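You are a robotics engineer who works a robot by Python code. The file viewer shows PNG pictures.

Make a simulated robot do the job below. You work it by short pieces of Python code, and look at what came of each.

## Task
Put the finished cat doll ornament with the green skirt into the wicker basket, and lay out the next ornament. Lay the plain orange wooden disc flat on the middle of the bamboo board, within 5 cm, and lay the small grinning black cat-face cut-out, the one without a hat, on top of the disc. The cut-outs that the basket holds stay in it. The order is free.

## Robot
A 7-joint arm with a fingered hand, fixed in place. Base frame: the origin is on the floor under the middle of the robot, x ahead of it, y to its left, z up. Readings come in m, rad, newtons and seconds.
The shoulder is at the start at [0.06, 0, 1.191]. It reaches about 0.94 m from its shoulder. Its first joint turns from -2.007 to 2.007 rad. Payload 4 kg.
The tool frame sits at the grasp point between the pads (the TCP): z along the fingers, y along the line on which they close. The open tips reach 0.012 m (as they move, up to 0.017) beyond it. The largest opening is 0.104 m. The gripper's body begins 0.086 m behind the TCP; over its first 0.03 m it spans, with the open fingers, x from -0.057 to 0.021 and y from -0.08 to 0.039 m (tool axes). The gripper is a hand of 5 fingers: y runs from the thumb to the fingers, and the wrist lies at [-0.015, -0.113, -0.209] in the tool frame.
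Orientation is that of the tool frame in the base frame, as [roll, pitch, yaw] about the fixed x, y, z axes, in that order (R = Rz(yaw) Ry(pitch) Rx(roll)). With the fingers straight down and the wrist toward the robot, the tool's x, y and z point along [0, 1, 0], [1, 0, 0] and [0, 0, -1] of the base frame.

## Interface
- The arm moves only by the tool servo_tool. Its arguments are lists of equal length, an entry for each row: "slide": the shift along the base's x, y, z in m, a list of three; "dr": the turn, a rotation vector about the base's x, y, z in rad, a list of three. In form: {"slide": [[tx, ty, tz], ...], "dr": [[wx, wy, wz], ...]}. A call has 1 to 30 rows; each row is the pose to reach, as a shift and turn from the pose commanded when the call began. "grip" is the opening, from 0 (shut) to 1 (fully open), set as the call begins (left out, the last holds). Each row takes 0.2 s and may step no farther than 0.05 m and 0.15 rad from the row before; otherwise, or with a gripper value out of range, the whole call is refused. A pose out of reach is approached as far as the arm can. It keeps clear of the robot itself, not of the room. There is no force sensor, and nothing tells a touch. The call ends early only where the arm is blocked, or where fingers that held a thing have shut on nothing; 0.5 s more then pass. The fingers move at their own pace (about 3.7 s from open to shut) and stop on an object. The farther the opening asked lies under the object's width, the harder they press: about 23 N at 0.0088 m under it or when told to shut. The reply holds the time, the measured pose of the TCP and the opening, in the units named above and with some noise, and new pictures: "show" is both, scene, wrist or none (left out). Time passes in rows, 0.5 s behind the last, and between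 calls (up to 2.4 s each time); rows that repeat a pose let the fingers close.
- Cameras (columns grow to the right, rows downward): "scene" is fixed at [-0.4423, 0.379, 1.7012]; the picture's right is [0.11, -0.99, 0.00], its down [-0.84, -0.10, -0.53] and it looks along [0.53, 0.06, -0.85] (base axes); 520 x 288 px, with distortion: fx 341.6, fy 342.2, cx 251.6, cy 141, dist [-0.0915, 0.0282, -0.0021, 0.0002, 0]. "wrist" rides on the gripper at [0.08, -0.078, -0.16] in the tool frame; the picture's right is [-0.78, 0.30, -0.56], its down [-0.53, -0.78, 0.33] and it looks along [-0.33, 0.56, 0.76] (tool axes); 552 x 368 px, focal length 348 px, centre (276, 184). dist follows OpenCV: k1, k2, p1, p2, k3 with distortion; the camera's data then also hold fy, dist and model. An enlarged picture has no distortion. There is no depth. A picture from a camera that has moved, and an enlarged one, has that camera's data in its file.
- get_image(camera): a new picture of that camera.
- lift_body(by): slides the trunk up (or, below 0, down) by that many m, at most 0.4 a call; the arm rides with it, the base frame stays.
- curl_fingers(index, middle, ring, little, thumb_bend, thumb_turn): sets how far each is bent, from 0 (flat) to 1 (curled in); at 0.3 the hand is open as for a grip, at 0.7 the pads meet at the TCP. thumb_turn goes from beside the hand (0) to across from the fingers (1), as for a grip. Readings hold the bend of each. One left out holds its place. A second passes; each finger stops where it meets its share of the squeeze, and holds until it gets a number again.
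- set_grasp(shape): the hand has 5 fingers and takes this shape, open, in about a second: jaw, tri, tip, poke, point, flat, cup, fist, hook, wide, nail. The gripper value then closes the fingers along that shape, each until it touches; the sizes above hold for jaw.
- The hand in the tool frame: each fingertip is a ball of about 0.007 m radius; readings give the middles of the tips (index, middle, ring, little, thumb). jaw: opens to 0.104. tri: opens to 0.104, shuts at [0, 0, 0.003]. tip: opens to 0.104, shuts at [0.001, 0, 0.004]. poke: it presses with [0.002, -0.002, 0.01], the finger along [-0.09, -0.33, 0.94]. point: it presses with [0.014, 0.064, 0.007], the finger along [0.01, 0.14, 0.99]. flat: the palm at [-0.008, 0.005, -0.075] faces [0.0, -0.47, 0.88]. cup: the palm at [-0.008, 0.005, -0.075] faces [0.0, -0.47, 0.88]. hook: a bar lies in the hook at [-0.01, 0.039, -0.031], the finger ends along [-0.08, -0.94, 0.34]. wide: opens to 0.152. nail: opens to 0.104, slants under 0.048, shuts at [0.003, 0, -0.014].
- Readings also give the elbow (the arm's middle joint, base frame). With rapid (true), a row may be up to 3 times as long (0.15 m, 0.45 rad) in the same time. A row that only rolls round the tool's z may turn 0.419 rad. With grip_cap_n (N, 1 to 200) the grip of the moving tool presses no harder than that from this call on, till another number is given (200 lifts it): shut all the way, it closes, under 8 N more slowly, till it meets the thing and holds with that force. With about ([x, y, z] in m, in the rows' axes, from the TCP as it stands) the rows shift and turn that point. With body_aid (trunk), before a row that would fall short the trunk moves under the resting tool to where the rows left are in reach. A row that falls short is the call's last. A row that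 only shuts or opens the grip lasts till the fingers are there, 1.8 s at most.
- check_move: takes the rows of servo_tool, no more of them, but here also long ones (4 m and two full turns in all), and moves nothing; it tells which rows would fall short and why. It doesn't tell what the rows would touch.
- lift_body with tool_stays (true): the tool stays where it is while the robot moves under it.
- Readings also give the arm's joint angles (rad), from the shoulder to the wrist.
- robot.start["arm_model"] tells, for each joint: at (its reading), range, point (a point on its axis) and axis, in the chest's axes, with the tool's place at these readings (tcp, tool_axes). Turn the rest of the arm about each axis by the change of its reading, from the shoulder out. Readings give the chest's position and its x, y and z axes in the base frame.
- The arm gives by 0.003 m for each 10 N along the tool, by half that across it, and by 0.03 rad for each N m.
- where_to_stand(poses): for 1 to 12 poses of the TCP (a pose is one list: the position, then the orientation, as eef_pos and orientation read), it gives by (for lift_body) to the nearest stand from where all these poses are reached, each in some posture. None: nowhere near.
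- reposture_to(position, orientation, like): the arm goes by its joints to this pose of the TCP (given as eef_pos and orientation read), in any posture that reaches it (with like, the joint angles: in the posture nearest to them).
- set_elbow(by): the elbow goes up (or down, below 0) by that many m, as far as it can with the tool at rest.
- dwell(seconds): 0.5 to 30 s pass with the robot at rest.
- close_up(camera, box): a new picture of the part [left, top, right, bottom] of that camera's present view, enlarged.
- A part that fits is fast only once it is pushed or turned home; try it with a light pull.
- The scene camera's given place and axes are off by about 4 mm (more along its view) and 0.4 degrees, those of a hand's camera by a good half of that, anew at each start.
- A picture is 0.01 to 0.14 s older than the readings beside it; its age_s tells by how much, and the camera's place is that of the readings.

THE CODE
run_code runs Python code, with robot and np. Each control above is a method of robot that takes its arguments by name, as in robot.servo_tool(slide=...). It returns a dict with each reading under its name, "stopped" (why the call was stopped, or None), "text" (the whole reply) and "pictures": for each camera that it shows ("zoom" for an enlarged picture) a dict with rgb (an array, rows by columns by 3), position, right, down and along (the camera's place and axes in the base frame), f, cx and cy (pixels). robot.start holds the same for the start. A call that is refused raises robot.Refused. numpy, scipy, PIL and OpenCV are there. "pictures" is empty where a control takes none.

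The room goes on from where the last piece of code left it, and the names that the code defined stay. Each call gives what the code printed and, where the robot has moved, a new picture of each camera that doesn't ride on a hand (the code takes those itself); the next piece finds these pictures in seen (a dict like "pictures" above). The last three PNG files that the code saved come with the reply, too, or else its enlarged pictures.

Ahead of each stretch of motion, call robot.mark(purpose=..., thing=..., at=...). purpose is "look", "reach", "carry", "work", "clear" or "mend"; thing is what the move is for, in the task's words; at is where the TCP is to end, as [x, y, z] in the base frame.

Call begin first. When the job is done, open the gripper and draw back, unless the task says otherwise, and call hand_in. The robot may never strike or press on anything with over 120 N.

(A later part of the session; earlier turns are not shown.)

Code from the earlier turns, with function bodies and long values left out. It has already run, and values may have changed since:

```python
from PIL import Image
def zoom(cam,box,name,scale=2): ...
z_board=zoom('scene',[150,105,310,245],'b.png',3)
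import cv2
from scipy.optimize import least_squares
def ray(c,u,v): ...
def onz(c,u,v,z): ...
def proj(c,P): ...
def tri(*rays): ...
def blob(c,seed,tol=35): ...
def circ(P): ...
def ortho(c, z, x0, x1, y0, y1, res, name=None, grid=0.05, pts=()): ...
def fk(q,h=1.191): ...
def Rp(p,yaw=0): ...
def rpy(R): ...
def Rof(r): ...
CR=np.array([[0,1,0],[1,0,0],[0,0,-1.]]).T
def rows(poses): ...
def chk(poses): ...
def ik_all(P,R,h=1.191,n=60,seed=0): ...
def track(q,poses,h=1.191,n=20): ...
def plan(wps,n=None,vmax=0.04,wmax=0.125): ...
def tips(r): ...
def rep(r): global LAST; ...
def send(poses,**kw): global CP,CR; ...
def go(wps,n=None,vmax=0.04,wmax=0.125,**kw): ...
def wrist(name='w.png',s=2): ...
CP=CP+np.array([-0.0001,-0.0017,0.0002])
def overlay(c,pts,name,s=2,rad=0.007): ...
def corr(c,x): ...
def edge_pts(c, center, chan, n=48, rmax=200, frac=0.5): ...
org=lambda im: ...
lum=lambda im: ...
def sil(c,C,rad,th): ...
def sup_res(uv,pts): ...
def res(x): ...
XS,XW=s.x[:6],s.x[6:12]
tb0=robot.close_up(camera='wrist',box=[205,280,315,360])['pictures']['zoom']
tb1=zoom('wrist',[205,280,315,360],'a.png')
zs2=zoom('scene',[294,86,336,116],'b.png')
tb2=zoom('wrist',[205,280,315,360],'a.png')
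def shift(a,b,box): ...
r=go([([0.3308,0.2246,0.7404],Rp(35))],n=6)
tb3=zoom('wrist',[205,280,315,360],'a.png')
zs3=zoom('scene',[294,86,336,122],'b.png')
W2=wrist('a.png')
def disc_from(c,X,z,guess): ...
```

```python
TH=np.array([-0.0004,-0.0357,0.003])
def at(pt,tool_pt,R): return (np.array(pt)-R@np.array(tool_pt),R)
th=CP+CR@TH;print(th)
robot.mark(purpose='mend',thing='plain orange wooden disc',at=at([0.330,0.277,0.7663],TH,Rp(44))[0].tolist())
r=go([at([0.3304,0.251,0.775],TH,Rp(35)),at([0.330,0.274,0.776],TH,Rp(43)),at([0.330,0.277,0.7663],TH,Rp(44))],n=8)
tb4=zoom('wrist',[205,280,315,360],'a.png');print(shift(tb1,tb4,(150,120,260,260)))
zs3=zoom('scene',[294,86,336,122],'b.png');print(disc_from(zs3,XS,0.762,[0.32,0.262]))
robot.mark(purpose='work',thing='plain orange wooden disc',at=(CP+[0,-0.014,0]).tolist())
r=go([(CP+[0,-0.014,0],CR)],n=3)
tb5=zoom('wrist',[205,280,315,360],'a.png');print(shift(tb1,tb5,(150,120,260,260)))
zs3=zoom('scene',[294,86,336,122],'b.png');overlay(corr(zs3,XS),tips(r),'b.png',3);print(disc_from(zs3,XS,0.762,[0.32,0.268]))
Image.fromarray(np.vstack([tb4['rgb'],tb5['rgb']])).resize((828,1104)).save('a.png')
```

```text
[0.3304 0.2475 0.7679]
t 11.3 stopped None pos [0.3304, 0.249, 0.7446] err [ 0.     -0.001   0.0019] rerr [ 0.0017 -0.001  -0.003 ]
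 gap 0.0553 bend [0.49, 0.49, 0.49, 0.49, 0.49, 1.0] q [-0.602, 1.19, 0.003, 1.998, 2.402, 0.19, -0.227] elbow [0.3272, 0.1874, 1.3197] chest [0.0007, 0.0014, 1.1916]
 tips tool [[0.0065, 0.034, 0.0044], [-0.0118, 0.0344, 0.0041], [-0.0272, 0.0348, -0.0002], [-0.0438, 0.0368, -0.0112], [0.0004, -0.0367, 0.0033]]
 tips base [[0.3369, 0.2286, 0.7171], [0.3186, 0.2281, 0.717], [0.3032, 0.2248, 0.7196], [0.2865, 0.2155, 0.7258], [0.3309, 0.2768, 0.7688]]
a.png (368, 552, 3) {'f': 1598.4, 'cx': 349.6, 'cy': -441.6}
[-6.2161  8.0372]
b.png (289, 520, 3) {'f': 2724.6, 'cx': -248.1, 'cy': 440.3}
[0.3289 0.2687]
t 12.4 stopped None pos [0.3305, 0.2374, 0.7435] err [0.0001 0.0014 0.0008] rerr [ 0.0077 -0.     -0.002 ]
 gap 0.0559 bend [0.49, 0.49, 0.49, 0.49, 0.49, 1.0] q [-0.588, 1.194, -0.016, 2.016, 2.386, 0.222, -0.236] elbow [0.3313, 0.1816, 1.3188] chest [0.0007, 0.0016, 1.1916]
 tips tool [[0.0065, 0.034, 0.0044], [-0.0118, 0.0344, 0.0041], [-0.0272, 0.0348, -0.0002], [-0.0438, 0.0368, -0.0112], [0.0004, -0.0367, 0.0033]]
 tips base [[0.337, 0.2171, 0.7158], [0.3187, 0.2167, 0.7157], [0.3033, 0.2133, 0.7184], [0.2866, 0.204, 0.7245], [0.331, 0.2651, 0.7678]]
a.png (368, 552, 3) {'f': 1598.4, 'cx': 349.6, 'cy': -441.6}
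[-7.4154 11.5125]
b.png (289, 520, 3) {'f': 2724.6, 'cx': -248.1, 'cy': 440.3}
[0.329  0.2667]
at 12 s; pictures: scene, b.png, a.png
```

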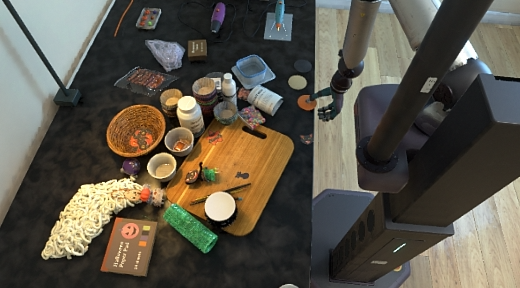

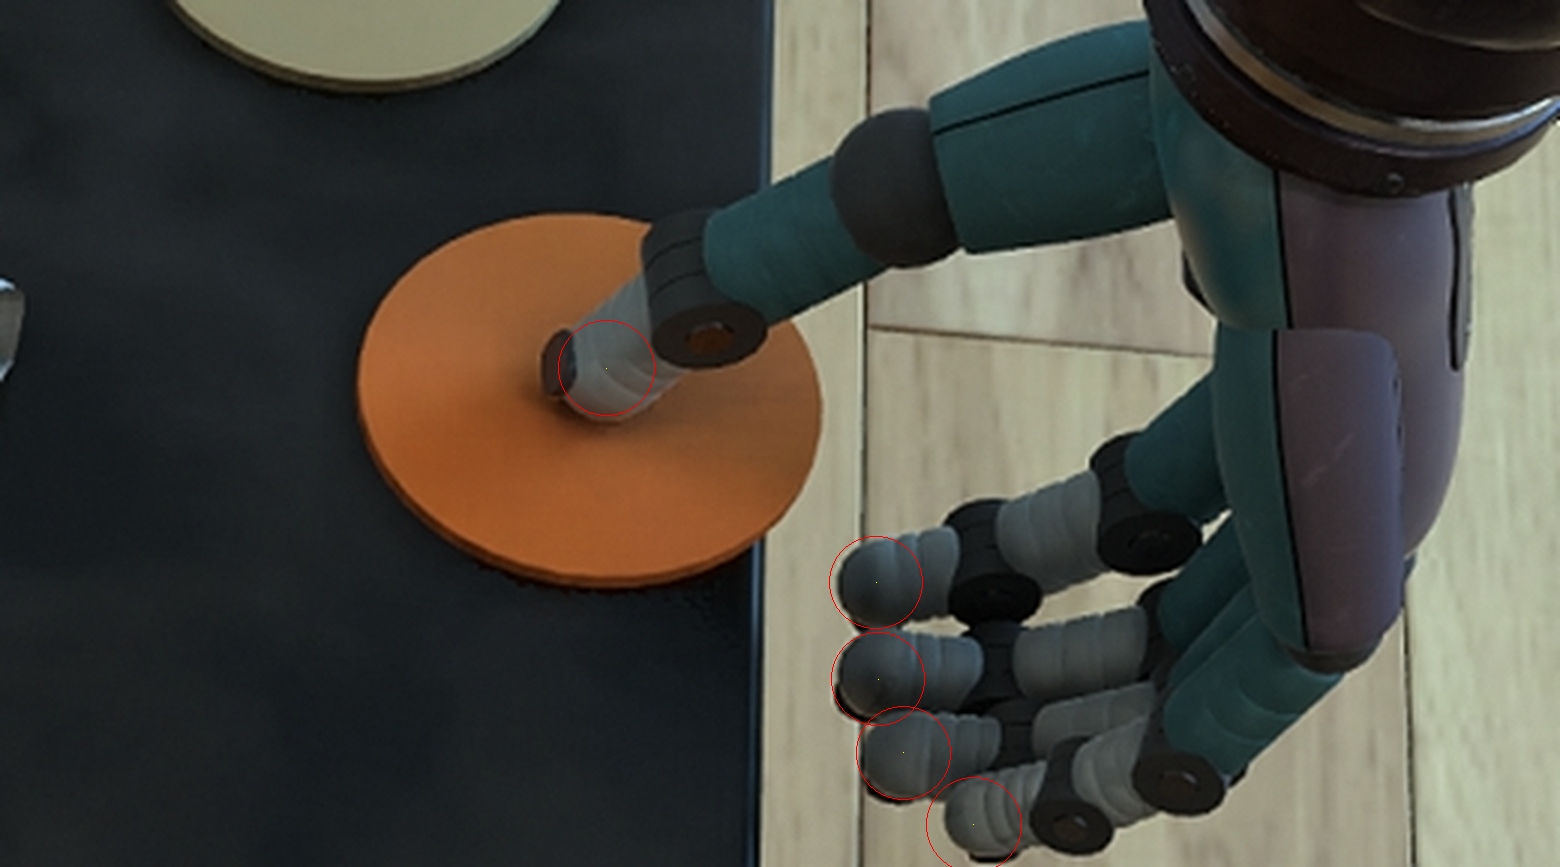

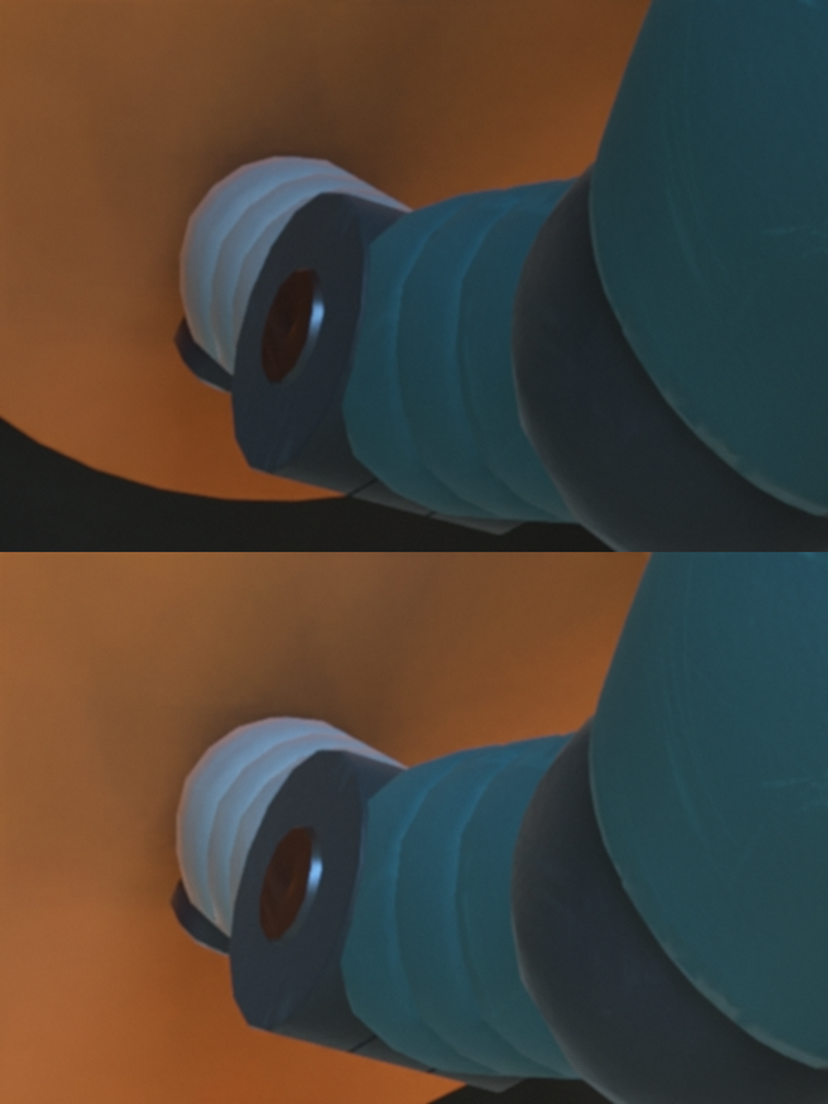

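```python
robot.mark(purpose='work',thing='plain orange wooden disc',at=(CP+[0,-0.016,0.002]).tolist())
r=send([(CP+[0,-0.0005,0.0019],CR),(CP+[0,-0.008,0.002],CR),(CP+[0,-0.016,0.002],CR)])
tb5=zoom('wrist',[205,280,315,360],'a.png');print(shift(tb1,tb5,(150,120,260,260)))
zs3=zoom('scene',[294,86,336,122],'b.png');overlay(corr(zs3,XS),tips(r),'b.png',3);print(disc_from(zs3,XS,0.762,[0.32,0.268]))
```

```text
t 13.7 stopped None pos [0.3314, 0.222, 0.7459] err [0.001  0.002  0.0012] rerr [ 0.0077 -0.     -0.002 ]
 gap 0.0538 bend [0.49, 0.49, 0.49, 0.49, 0.49, 1.0] q [-0.552, 1.19, -0.023, 2.04, 2.398, 0.239, -0.288] elbow [0.336, 0.1675, 1.3214] chest [0.0007, 0.0015, 1.1917]
 tips tool [[0.0065, 0.034, 0.0044], [-0.0118, 0.0344, 0.0041], [-0.0272, 0.0348, -0.0002], [-0.0438, 0.0368, -0.0112], [0.0004, -0.0354, 0.003]]
 tips base [[0.3379, 0.2017, 0.7182], [0.3196, 0.2013, 0.7181], [0.3042, 0.1979, 0.7208], [0.2875, 0.1886, 0.7269], [0.3319, 0.2486, 0.7695]]
a.png (368, 552, 3) {'f': 1598.4, 'cx': 349.6, 'cy': -441.6}
[ -3.4108 -13.0015]
b.png (289, 520, 3) {'f': 2724.6, 'cx': -248.1, 'cy': 440.3}
[0.3292 0.2651]
at 14 s; pictures: scene, a.png, b.png
```

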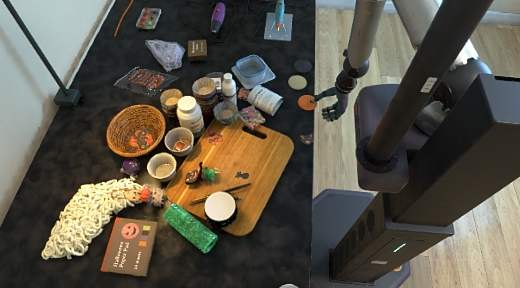

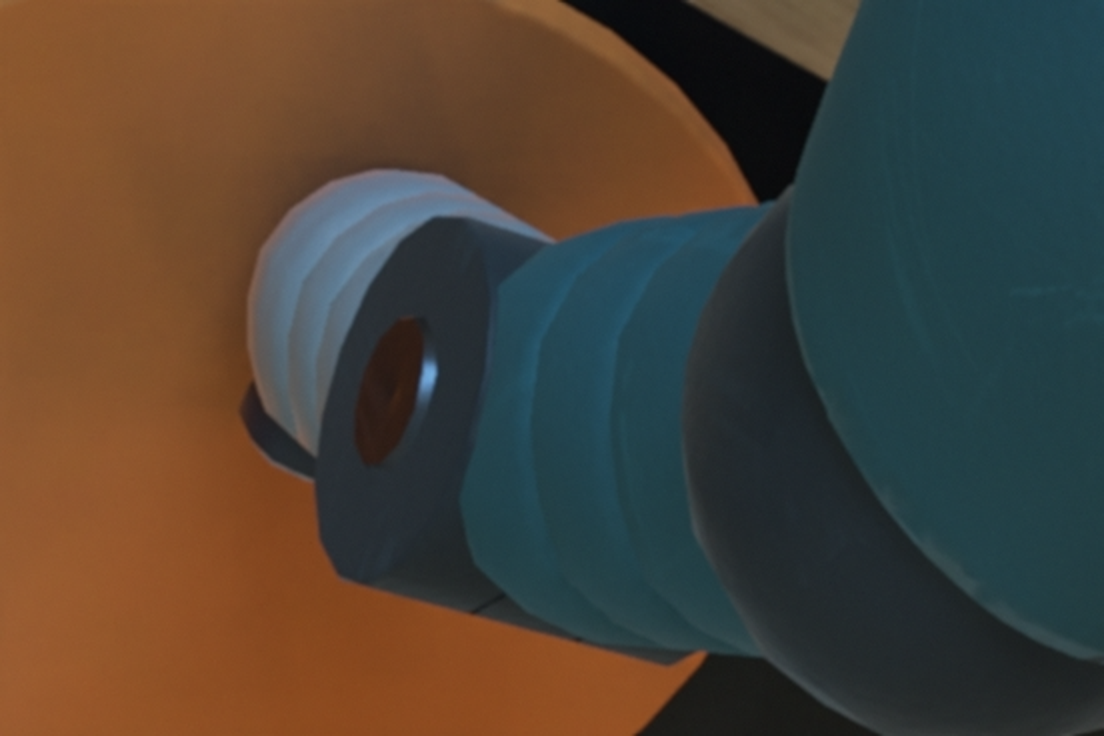

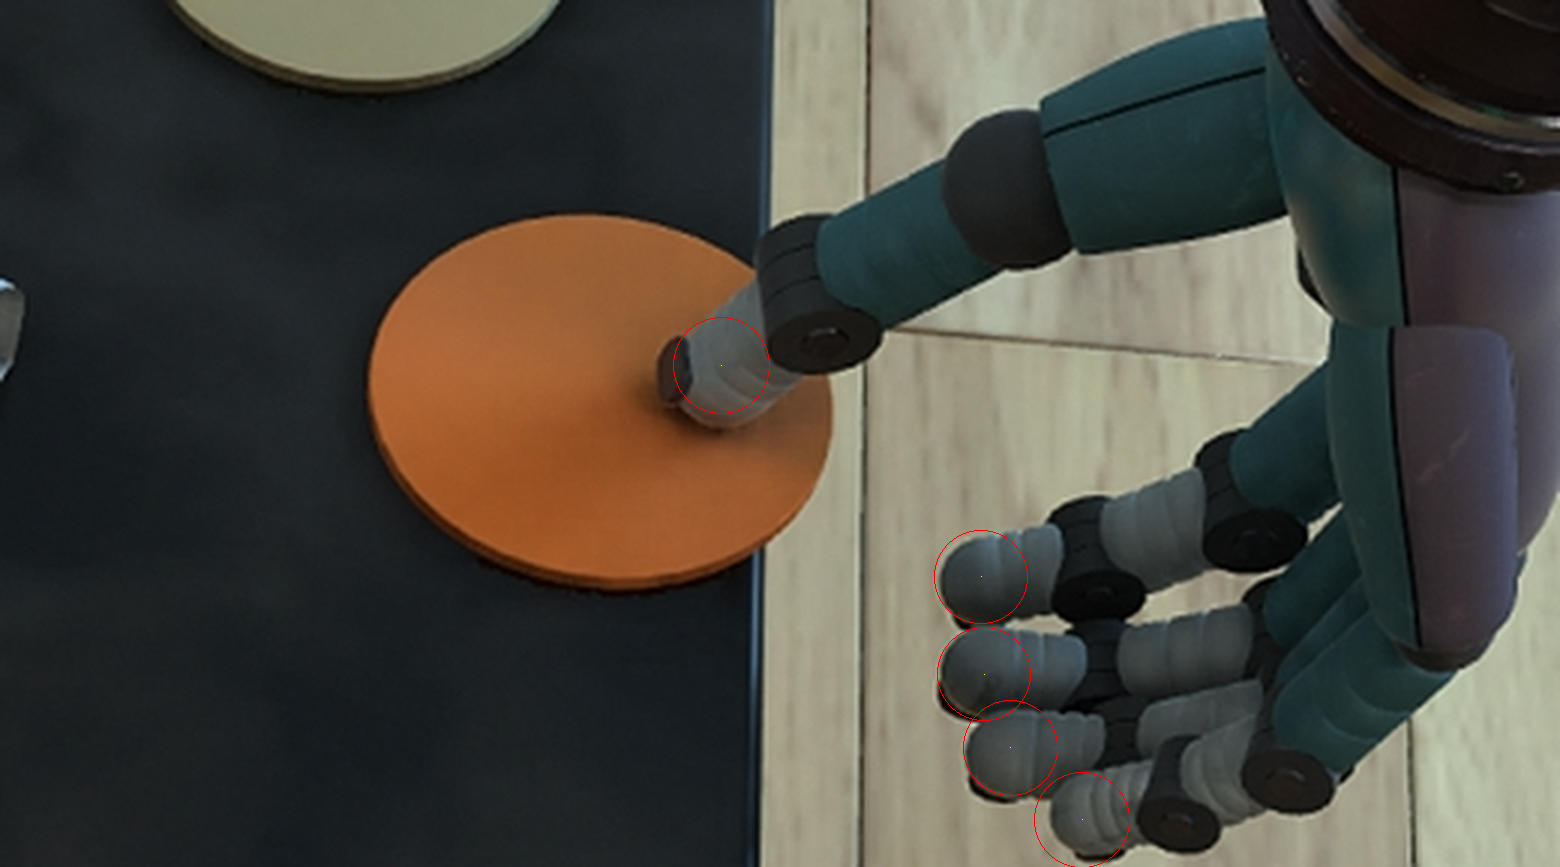

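```python
TH2=np.array([-0.0002,-0.0505,0.0024])
ps=plan([(CP+[0,0.002,0.006],Rp(46)),at([0.3293,0.303,0.781],TH2,Rp(55)),at([0.3293,0.308,0.7668],TH2,Rp(56))],n=9)
for P,R in ps: print(P,(P+R@[0.006,0.049,0.004])[1:],(P+R@[0.006,0.034,0.004])[1:])
c=chk(ps)
robot.mark(purpose='mend',thing='plain orange wooden disc',at=ps[-1][0].tolist())
r=send(ps,grip=0.81)
zs3=zoom('scene',[288,86,336,122],'b.png');overlay(corr(zs3,XS),tips(r),'b.png',3);print(disc_from(zs3,XS,0.762,[0.32,0.262]))
```

```text
[0.3304 0.2203 0.7464] [0.1888 0.7086] [0.1993 0.7194]
[0.3304 0.2216 0.7503] [0.1894 0.7132] [0.2001 0.7237]
[0.3303 0.2267 0.7519] [0.1931 0.7161] [0.2042 0.7261]
[0.3301 0.2362 0.7529] [0.2011 0.7185] [0.2126 0.7281]
[0.3298 0.2471 0.7536] [0.2107 0.7206] [0.2225 0.7297]
[0.3295 0.2565 0.7539] [0.2191 0.7221] [0.2313 0.7308]
[0.3295 0.262  0.7518] [0.224  0.7207] [0.2363 0.7292]
[0.3295 0.2642 0.7438] [0.2259 0.713 ] [0.2383 0.7214]
[0.3295 0.2648 0.7406] [0.2264 0.7098] [0.2388 0.7182]
every row is in reach
fingertips at the last pose, as now bent (base frame): [[0.335, 0.239, 0.718], [0.318, 0.239, 0.718], [0.302, 0.236, 0.721], [0.286, 0.228, 0.73], [0.329, 0.296, 0.758]]
t 15.9 stopped None pos [0.3294, 0.2663, 0.7418] err [-0.0001  0.0015  0.0012] rerr [-0.0008 -0.004  -0.003 ]
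 gap 0.0864 bend [0.37, 0.38, 0.37, 0.38, 0.37, 0.98] q [-0.714, 1.169, 0.051, 1.895, 2.464, -0.14, -0.159] elbow [0.3034, 0.2119, 1.3255] chest [0.0012, 0.0022, 1.1922]
 tips tool [[0.0057, 0.0494, 0.0032], [-0.0114, 0.0487, 0.0038], [-0.0271, 0.05, -0.0001], [-0.043, 0.0509, -0.0148], [-0.0001, -0.0503, 0.0037]]
 tips base [[0.3351, 0.2271, 0.7116], [0.318, 0.2281, 0.7114], [0.3023, 0.2249, 0.7138], [0.2863, 0.2159, 0.7255], [0.3293, 0.3101, 0.7668]]
b.png (289, 520, 3) {'f': 2724.6, 'cx': -224.1, 'cy': 440.3}
[0.3288 0.2652]
at 16 s; pictures: scene, b.png
```

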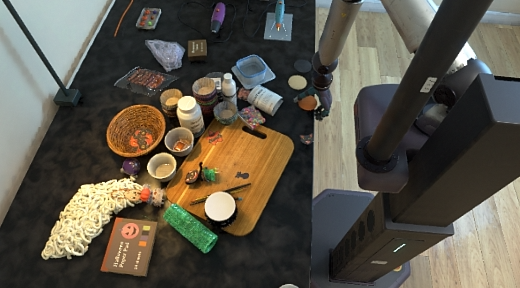

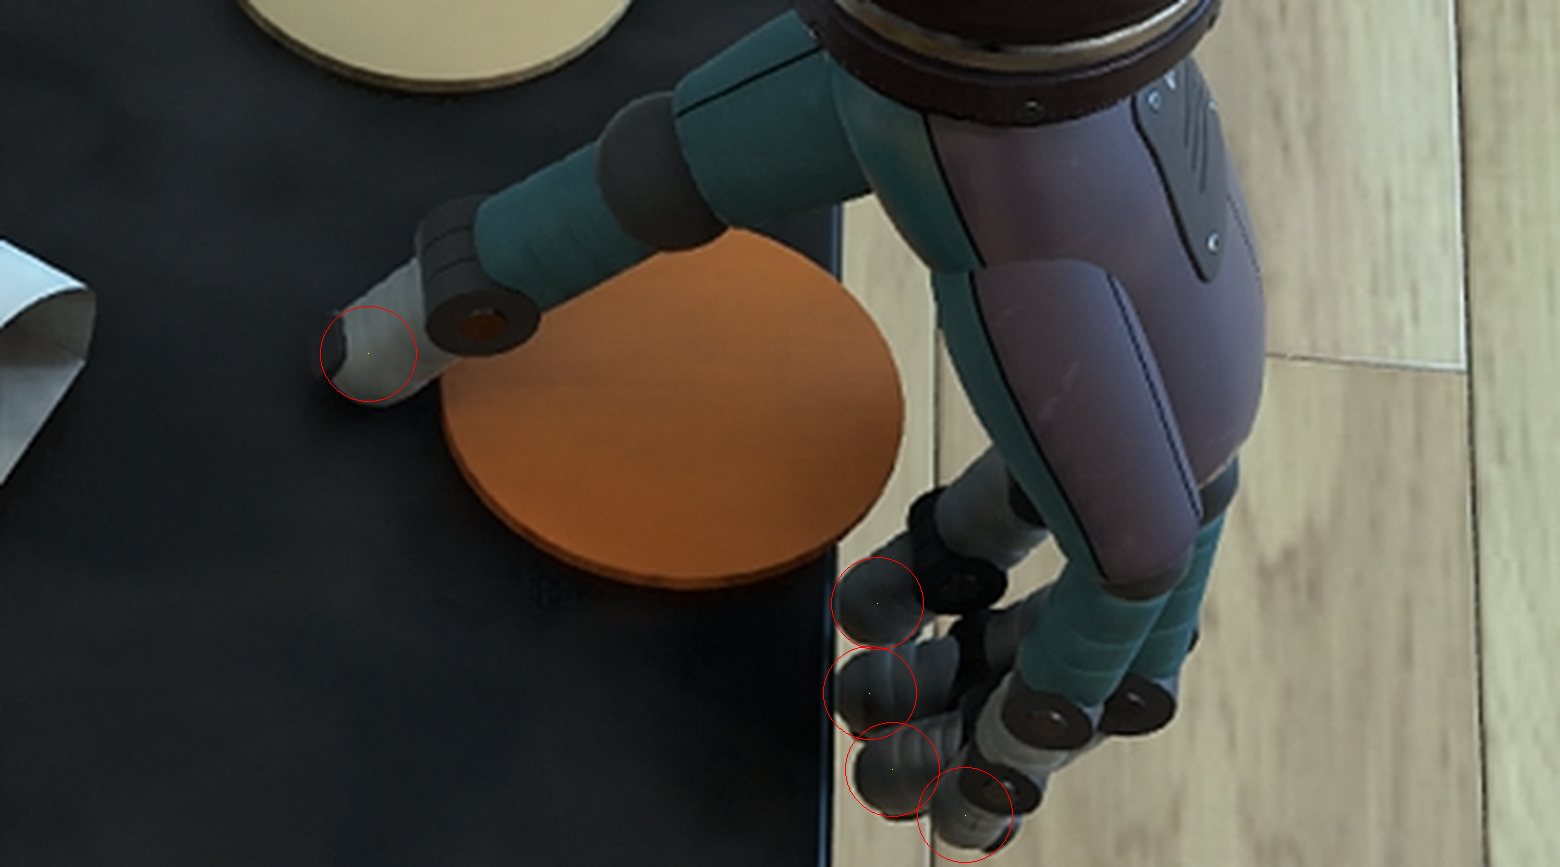

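```python
robot.mark(purpose='work',thing='plain orange wooden disc',at=(CP+[0,-0.013,0]).tolist())
r=go([(CP+[0,-0.013,0],CR)],n=4)
zs3=zoom('scene',[288,86,336,122],'b.png');overlay(corr(zs3,XS),tips(r),'b.png',3);print(disc_from(zs3,XS,0.762,[0.32,0.258]))
```

```text
t 17.2 stopped None pos [0.3288, 0.2532, 0.7399] err [-0.0007  0.0014 -0.0007] rerr [-0.0008 -0.004  -0.003 ]
 gap 0.0835 bend [0.37, 0.38, 0.37, 0.38, 0.39, 0.98] q [-0.707, 1.171, 0.03, 1.92, 2.449, -0.105, -0.159] elbow [0.3044, 0.2077, 1.3287] chest [0.0011, 0.0021, 1.1922]
 tips tool [[0.0057, 0.0494, 0.0032], [-0.0114, 0.0487, 0.0038], [-0.0271, 0.05, -0.0001], [-0.043, 0.0509, -0.0148], [0.0006, -0.0507, 0.0029]]
 tips base [[0.3345, 0.214, 0.7097], [0.3174, 0.215, 0.7095], [0.3017, 0.2118, 0.7119], [0.2857, 0.2028, 0.7236], [0.3294, 0.2969, 0.7658]]
b.png (289, 520, 3) {'f': 2724.6, 'cx': -224.1, 'cy': 440.3}
[0.3289 0.2555]
at 17 s; pictures: scene, b.png
```

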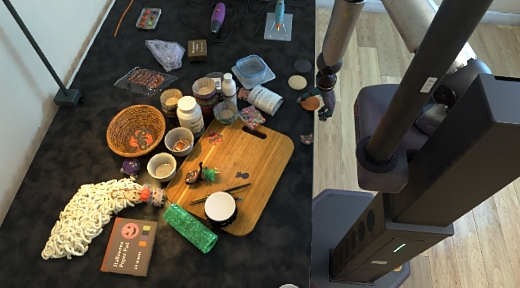

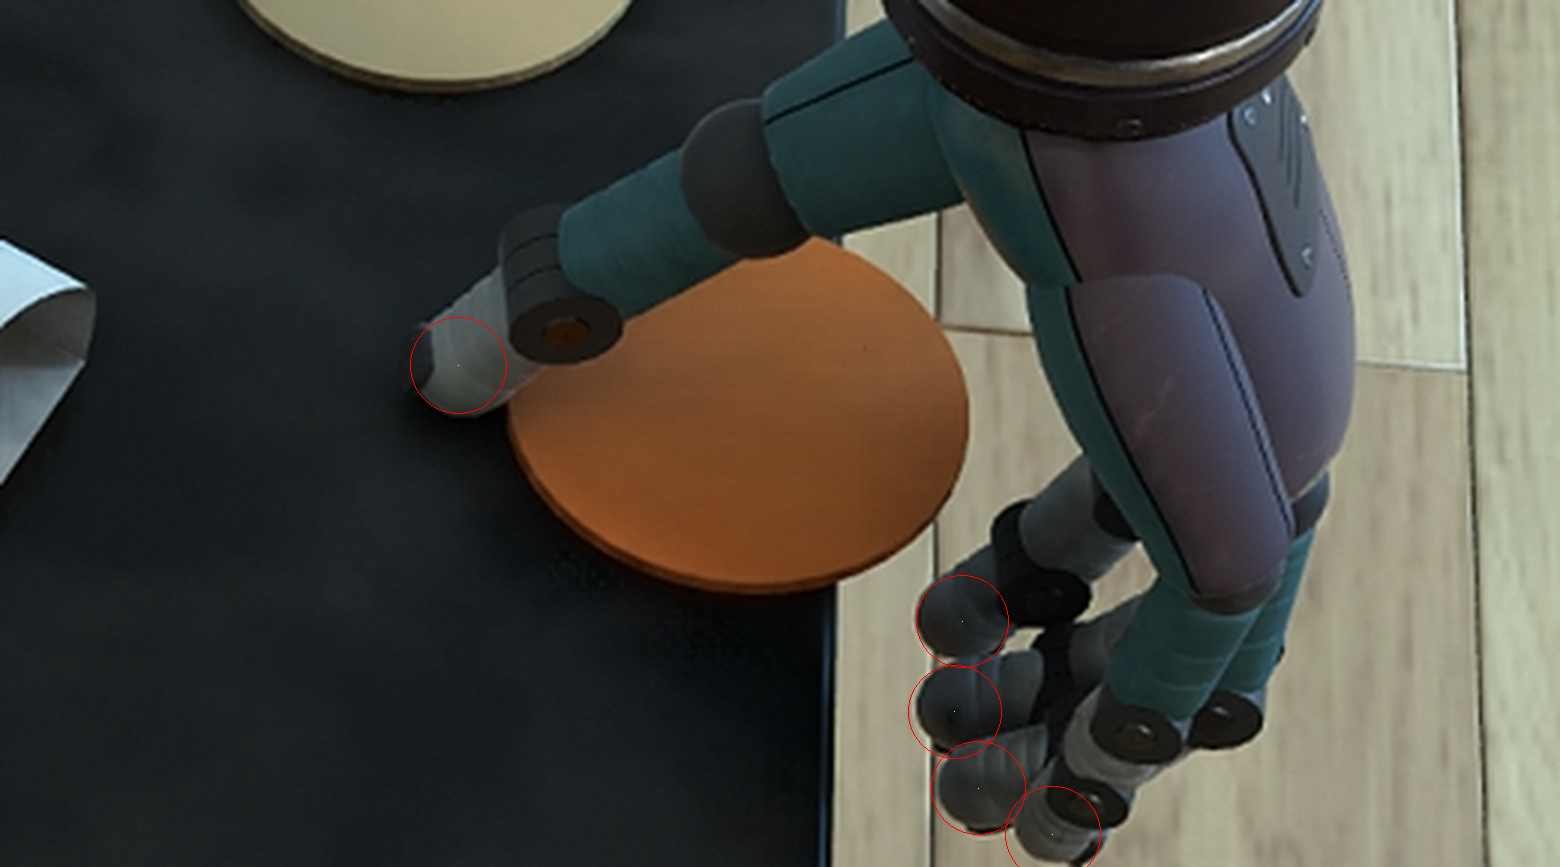

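```python
FP=np.array([-0.0025,0.0085,0.004])
goal=at([0.3285,0.2330,0.7692],FP,Rp(18))
ps=[(CP+[0,0.003,0.006],CR)]
_CP=CP.copy();CP=ps[0][0];ps+=plan([(np.array([0.330,0.247,0.760]),Rp(43)),goal],n=8);CP=_CP
for i,(P,R) in enumerate(ps):
    for g in (max(0.045,0.085-0.028*(0.2*(i+1)+0.35)),max(0.045,0.085-0.028*0.2*i)):
        print(i,'F',(P+R@[0.006,0.007+g/2,0.004])[1:],'T',(P+R@[0,-0.008-g/2,0.003])[1:],end='  ')
    print()
c=chk(ps)
robot.mark(purpose='reach',thing='plain orange wooden disc',at=ps[-1][0].tolist())
r=send(ps,grip=0.43)
zs3=zoom('scene',[288,86,336,122],'b.png');overlay(corr(zs3,XS),tips(r),'b.png',3);print(disc_from(zs3,XS,0.762,[0.32,0.258]))
W3=wrist('a.png')
```

```text
0 F [0.2224 0.7199] T [0.292 0.768]  0 F [0.216  0.7156] T [0.2983 0.7723]  
1 F [0.2245 0.7224] T [0.2882 0.7691]  1 F [0.2182 0.7179] T [0.2944 0.7736]  
2 F [0.2261 0.7266] T [0.282  0.7742]  2 F [0.2202 0.7217] T [0.2879 0.7791]  
3 F [0.2272 0.7325] T [0.2733 0.7822]  3 F [0.2219 0.7269] T [0.2787 0.7878]  
4 F [0.2282 0.7383] T [0.2648 0.7886]  4 F [0.2235 0.7321] T [0.2694 0.7947]  
5 F [0.2279 0.7429] T [0.2573 0.7952]  5 F [0.2249 0.7378] T [0.2604 0.8004]  
6 F [0.2271 0.7465] T [0.2503 0.8019]  6 F [0.2258 0.7436] T [0.2515 0.8048]  
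7 F [0.2267 0.7485] T [0.2458 0.8054]  7 F [0.2265 0.7481] T [0.2459 0.8058]  
8 F [0.2265 0.7492] T [0.2441 0.8066]  8 F [0.2265 0.7492] T [0.2441 0.8066]  
every row is in reach
fingertips at the last pose, as now bent (base frame): [[0.337, 0.221, 0.731], [0.32, 0.221, 0.731], [0.304, 0.217, 0.731], [0.288, 0.203, 0.736], [0.331, 0.251, 0.826]]
t 19.5 stopped None pos [0.33, 0.2317, 0.7795] err [-0.001  -0.0001  0.001 ] rerr [-0.     0.003 -0.001]
 gap 0.043 bend [0.53, 0.53, 0.52, 0.53, 0.54, 1.0] q [-0.26, 1.265, -0.002, 2.08, 2.08, 0.689, -0.311] elbow [0.3832, 0.0873, 1.2951] chest [0.0028, 0.0003, 1.1907]
 tips tool [[0.0065, 0.0291, 0.0039], [-0.0111, 0.0298, 0.0035], [-0.0274, 0.03, 0.0008], [-0.0425, 0.0315, -0.0118], [-0.0006, -0.0305, 0.0034]]
 tips base [[0.3364, 0.2264, 0.7506], [0.3188, 0.2258, 0.7501], [0.3025, 0.2232, 0.7508], [0.2874, 0.2108, 0.7533], [0.3295, 0.2444, 0.8075]]
b.png (289, 520, 3) {'f': 2724.6, 'cx': -224.1, 'cy': 440.3}
[0.3296 0.2552]
at 19 s; pictures: scene, b.png, a.png
```

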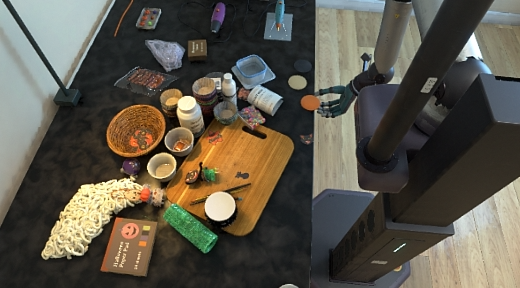

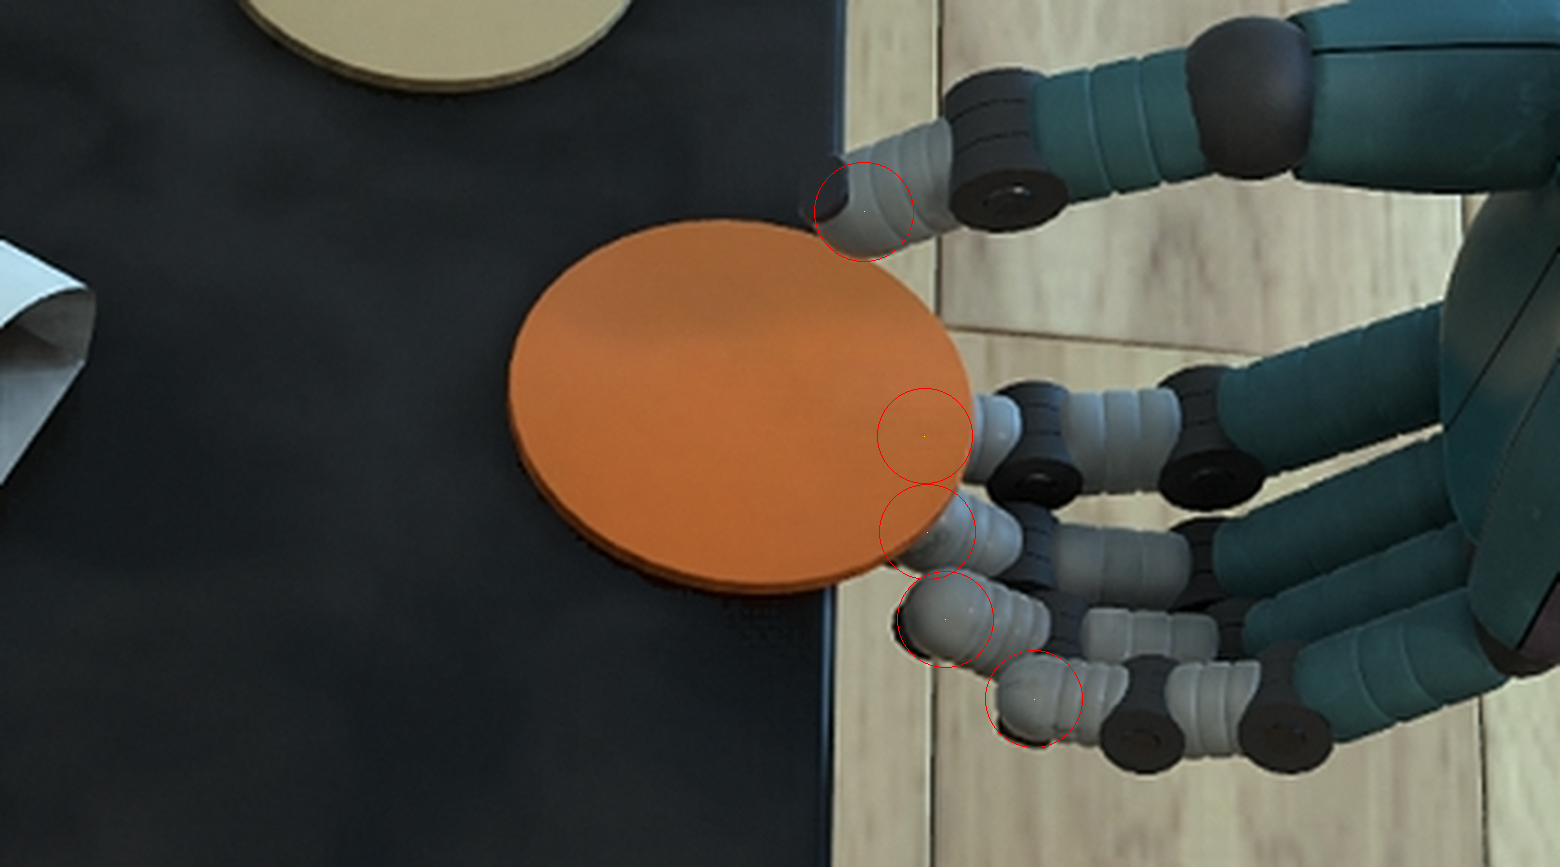

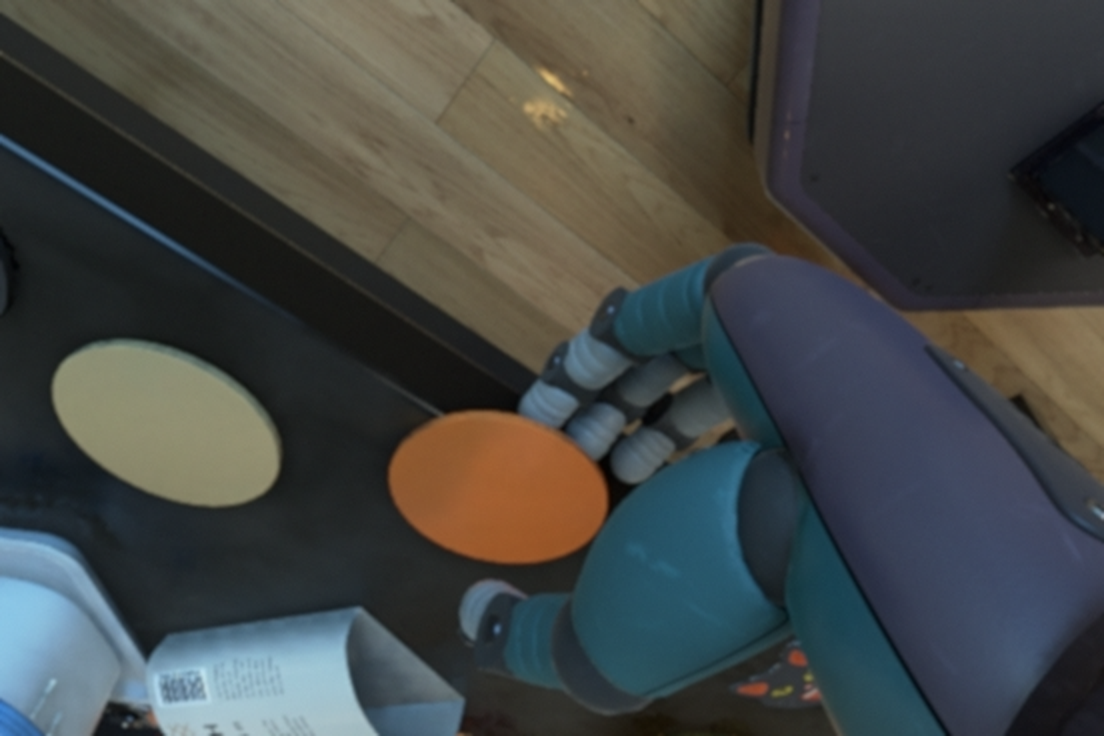

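```python
r=send([(CP+[0.001,0.0012,-0.0005],CR)],grip=0.0,grip_cap_n=8)
zs3=zoom('scene',[288,86,336,122],'b.png');overlay(corr(zs3,XS),tips(r),'b.png',3)
W4=zoom('wrist',[170,160,340,290],'a.png')
```

```text
t 20.3 stopped None pos [0.3311, 0.2333, 0.7784] err [-0.0009  0.0003  0.0004] rerr [-0.     0.003 -0.001]
 gap 0.0209 bend [0.62, 0.62, 0.61, 0.61, 0.6, 1.0] q [-0.26, 1.269, 0.0, 2.073, 2.075, 0.686, -0.305] elbow [0.383, 0.0864, 1.2949] chest [0.0028, 0.0005, 1.1907]
 tips tool [[0.0065, 0.0177, 0.0041], [-0.01, 0.0173, 0.0036], [-0.027, 0.0182, 0.0011], [-0.0431, 0.0222, -0.0116], [-0.0003, -0.0204, 0.0026]]
 tips base [[0.3375, 0.2317, 0.7603], [0.321, 0.2314, 0.7609], [0.304, 0.2287, 0.7608], [0.2879, 0.2154, 0.761], [0.3309, 0.2421, 0.797]]
b.png (289, 520, 3) {'f': 2724.6, 'cx': -224.1, 'cy': 440.3}
a.png (368, 552, 3) {'f': 983.7, 'cx': 335.4, 'cy': 67.9}
at 21 s; pictures: scene, b.png, a.png
```

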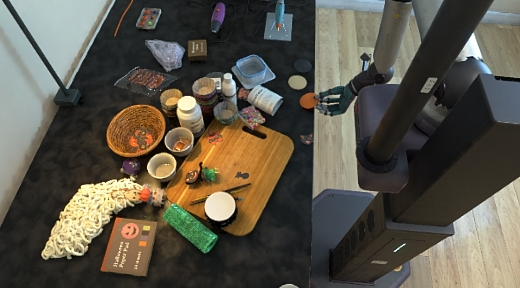

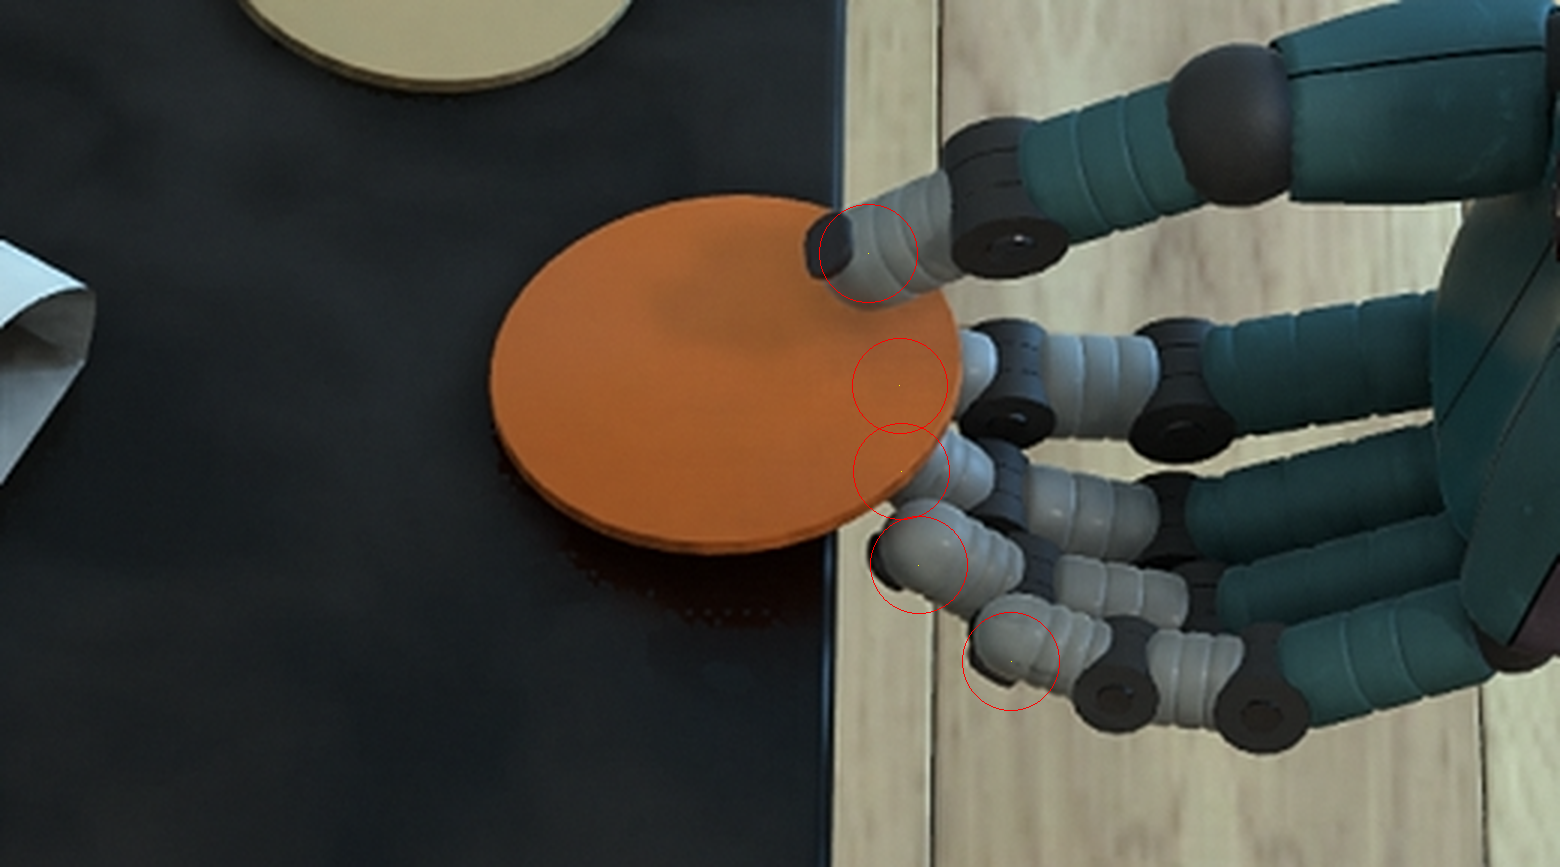

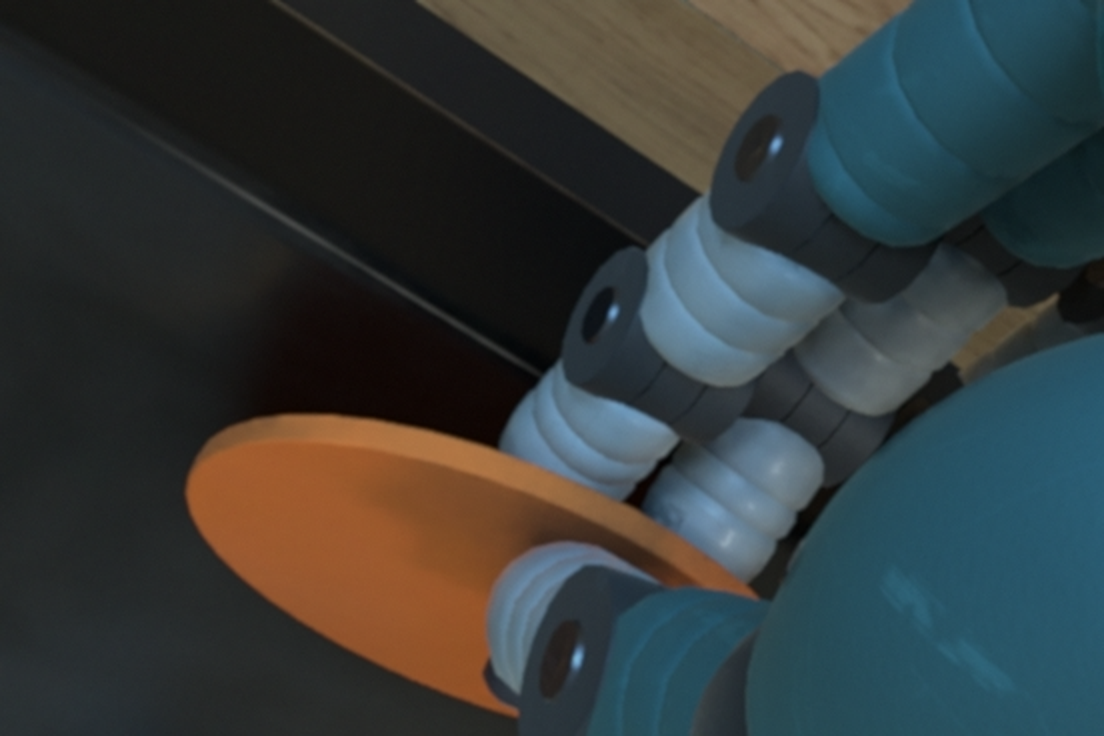

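```python
zs3=zoom('scene',[288,86,336,122],'b.png')
W4=zoom('wrist',[170,190,340,320],'a.png')
zb=corr(z_board,XS)
def line(pts,z):
    P=np.array([onz(zb,u/3,v/3,z)[:2] for u,v in pts]);d=P[-1]-P[0];d/=np.linalg.norm(d);return P.mean(0),d
def isect(a,b):
    t=np.linalg.solve(np.array([a[1],-b[1]]).T,b[0]-a[0]);return a[0]+t[0]*a[1]
for z in (0.770,0.775):
    Lr=line([(1160,305),(930,752)],z);Ll=line([(680,92),(410,480)],z);Lt=line([(980,127),(1115,183)],z);Lb=line([(445,605),(800,792)],z)
    C=[isect(a,b) for a in (Lr,Ll) for b in (Lt,Lb)];print(z,np.mean(C,0),np.linalg.norm(C[0]-C[1]),np.linalg.norm(C[0]-C[2]),Lr[1],Lt[1])
    for nm,uv in [('cat ear',(835,405)),('cat back',(880,413)),('foot1',(718,390)),('foot2',(718,412)),('hat bow',(738,222)),('knot',(812,365))]:print(nm,onz(zb,uv[0]/3,uv[1]/3,z))
```

```text
b.png (289, 520, 3) {'f': 2724.6, 'cx': -224.1, 'cy': 440.3}
a.png (368, 552, 3) {'f': 983.7, 'cx': 335.4, 'cy': -17.0}
0.77 [0.0417 0.4898] 0.365834135406034 0.2895401988842254 [-0.9363  0.3513] [-0.3511 -0.9363]
cat ear [0.0306 0.4702 0.77  ]
cat back [0.0287 0.4472 0.77  ]
foot1 [0.0324 0.5298 0.77  ]
foot2 [0.0202 0.5278 0.77  ]
hat bow [0.1324 0.5355 0.77  ]
knot [0.0519 0.4848 0.77  ]
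0.775 [0.0391 0.4892] 0.36387266941930224 0.2879877924876145 [-0.9363  0.3513] [-0.3511 -0.9363]
cat ear [0.0281 0.4697 0.775 ]
cat back [0.0262 0.4469 0.775 ]
foot1 [0.0299 0.529  0.775 ]
foot2 [0.0177 0.527  0.775 ]
hat bow [0.1294 0.5346 0.775 ]
knot [0.0492 0.4842 0.775 ]
at 21 s; pictures: b.png, a.png
```

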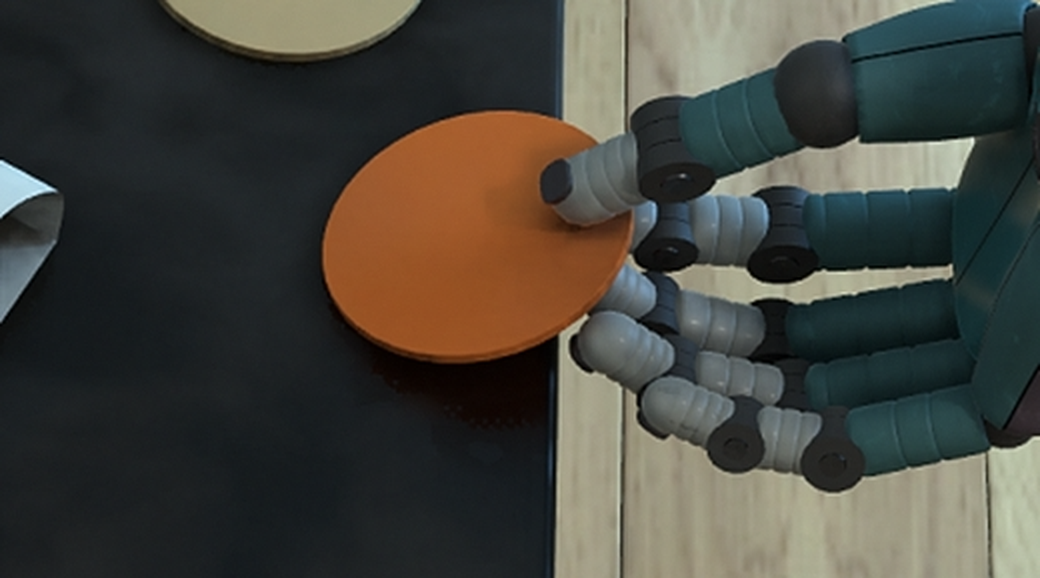

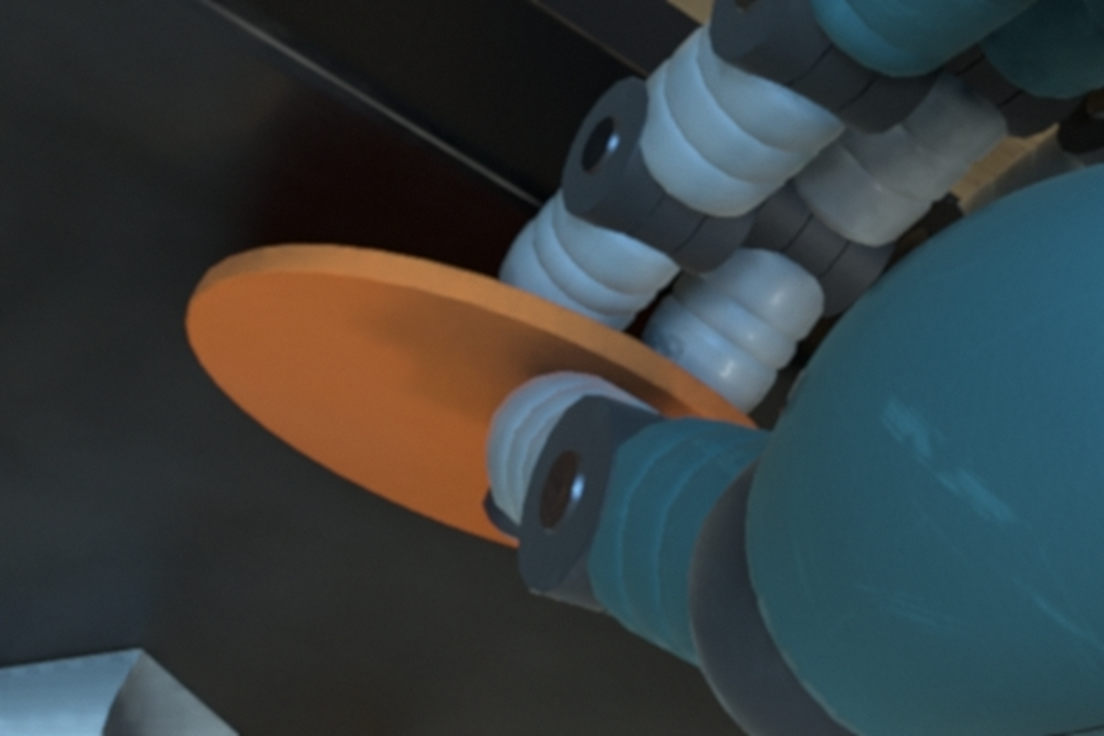

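```python
def fit_disc(obs,C0,n0,rad=0.0338):
    # obs: (camera, pixel points on the rim of the TOP face)
    def f(x):
        n=np.array([x[3],x[4],1.]);n/=np.linalg.norm(n);a=np.cross(n,[1,0,0]);a/=np.linalg.norm(a);b=np.cross(n,a)
        t=np.linspace(0,2*np.pi,1500)[:,None];ring=x[:3]+rad*(np.cos(t)*a+np.sin(t)*b);o=[]
        for c,pts in obs:
            uv=proj(c,ring);Z=(x[:3]-c['position'])@c['along']
            for p_ in pts:
                k=np.argmin(((uv[:-1]-p_)**2).sum(1));d=uv[k+1]-uv[k];d/=np.linalg.norm(d);e=p_-uv[k]
                o.append((d[0]*e[1]-d[1]*e[0])*Z/c['f'])
        return np.array(o)
    s=least_squares(f,np.r_[C0,n0[0]/n0[2],n0[1]/n0[2]],x_scale=[.001,.001,.001,.03,.03],loss='soft_l1',f_scale=0.0005)
    n=np.array([s.x[3],s.x[4],1.]);return s.x[:3],n/np.linalg.norm(n),np.abs(s.fun).mean()
cs,cw=corr(zs3,XS),corr(W4,XW)
C,n,e=fit_disc([(cs,np.array([(322,250),(345,185),(410,130),(500,110),(570,126),(632,230),(600,290),(530,340),(445,355),(370,335),(335,297)])/2),
                (cw,np.array([(187,320),(215,285),(300,271),(400,283),(500,310),(600,348),(700,402),(230,400),(330,468),(430,516),(510,545)])/2)],[0.33,0.26,0.772],[0,0.26,0.96])
T,_=tri(ray(cs,583/2,192/2),ray(cw,553/2,440/2));print(C,n,e,T,_,(T-C)@n)
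print('tool',CR.T@(C-CP),CR.T@n,CR.T@(T-CP))
```

```text
[0.3315 0.2607 0.7726] [-0.0138  0.3083  0.9512] 0.00014922774837250336 [0.3346 0.2397 0.7857] [0.000446242821862753, 0.0004462428218628159] 0.005986825003576223
tool [-0.0005 -0.0034  0.028 ] [-0.0138 -0.9999 -0.0007] [ 0.0026 -0.0094  0.004 ]
at 21 s; pictures: none, as the robot has not moved
```

```python
ps=plan([([0.326,0.245,0.81],Rp(20)),([0.20,0.345,0.865],Rp(30)),([0.09,0.455,0.862],Rp(39)),([0.066,0.474,0.835],Rp(42))],n=15)
c=chk(ps)
if 'every row is in reach' in c:
    robot.mark(purpose='carry',thing='plain orange wooden disc',at=[0.066,0.474,0.815])
    r=send(ps)
    W5=wrist('a.png');zs5=zoom('scene',[185,120,285,190],'b.png',3);zw5=zoom('wrist',[170,190,340,320],'c.png')
```

```text
every row is in reach
fingertips at the last pose, as now bent (base frame): [[0.072, 0.474, 0.829], [0.055, 0.473, 0.828], [0.039, 0.471, 0.829], [0.023, 0.458, 0.835], [0.067, 0.484, 0.841]]
t 26.4 stopped None pos [0.0671, 0.4755, 0.8373] err [0.0011 0.0015 0.0023] rerr [-0.0042 -0.002  -0.001 ]
 gap 0.0001 bend [0.7, 0.71, 0.71, 0.71, 0.71, 1.0] q [-1.468, 0.96, 0.148, 1.874, 2.358, -0.169, 0.738] elbow [0.0897, 0.2862, 1.3975] chest [0.0005, 0.0024, 1.1915]
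 tips tool [[0.0058, 0.0031, 0.0038], [-0.0112, 0.0029, 0.0047], [-0.0263, 0.0039, -0.0001], [-0.0432, 0.0053, -0.0119], [0.0, -0.0074, 0.0021]]
 tips base [[0.0729, 0.4762, 0.8325], [0.0559, 0.477, 0.832], [0.0408, 0.4728, 0.8344], [0.0239, 0.4632, 0.8413], [0.0671, 0.482, 0.8414]]
b.png (289, 520, 3) {'f': 1403.6, 'cx': 328.8, 'cy': 86.3}
c.png (368, 552, 3) {'f': 983.7, 'cx': 335.4, 'cy': -17.0}
at 26 s; pictures: scene, a.png, b.png, c.png
```

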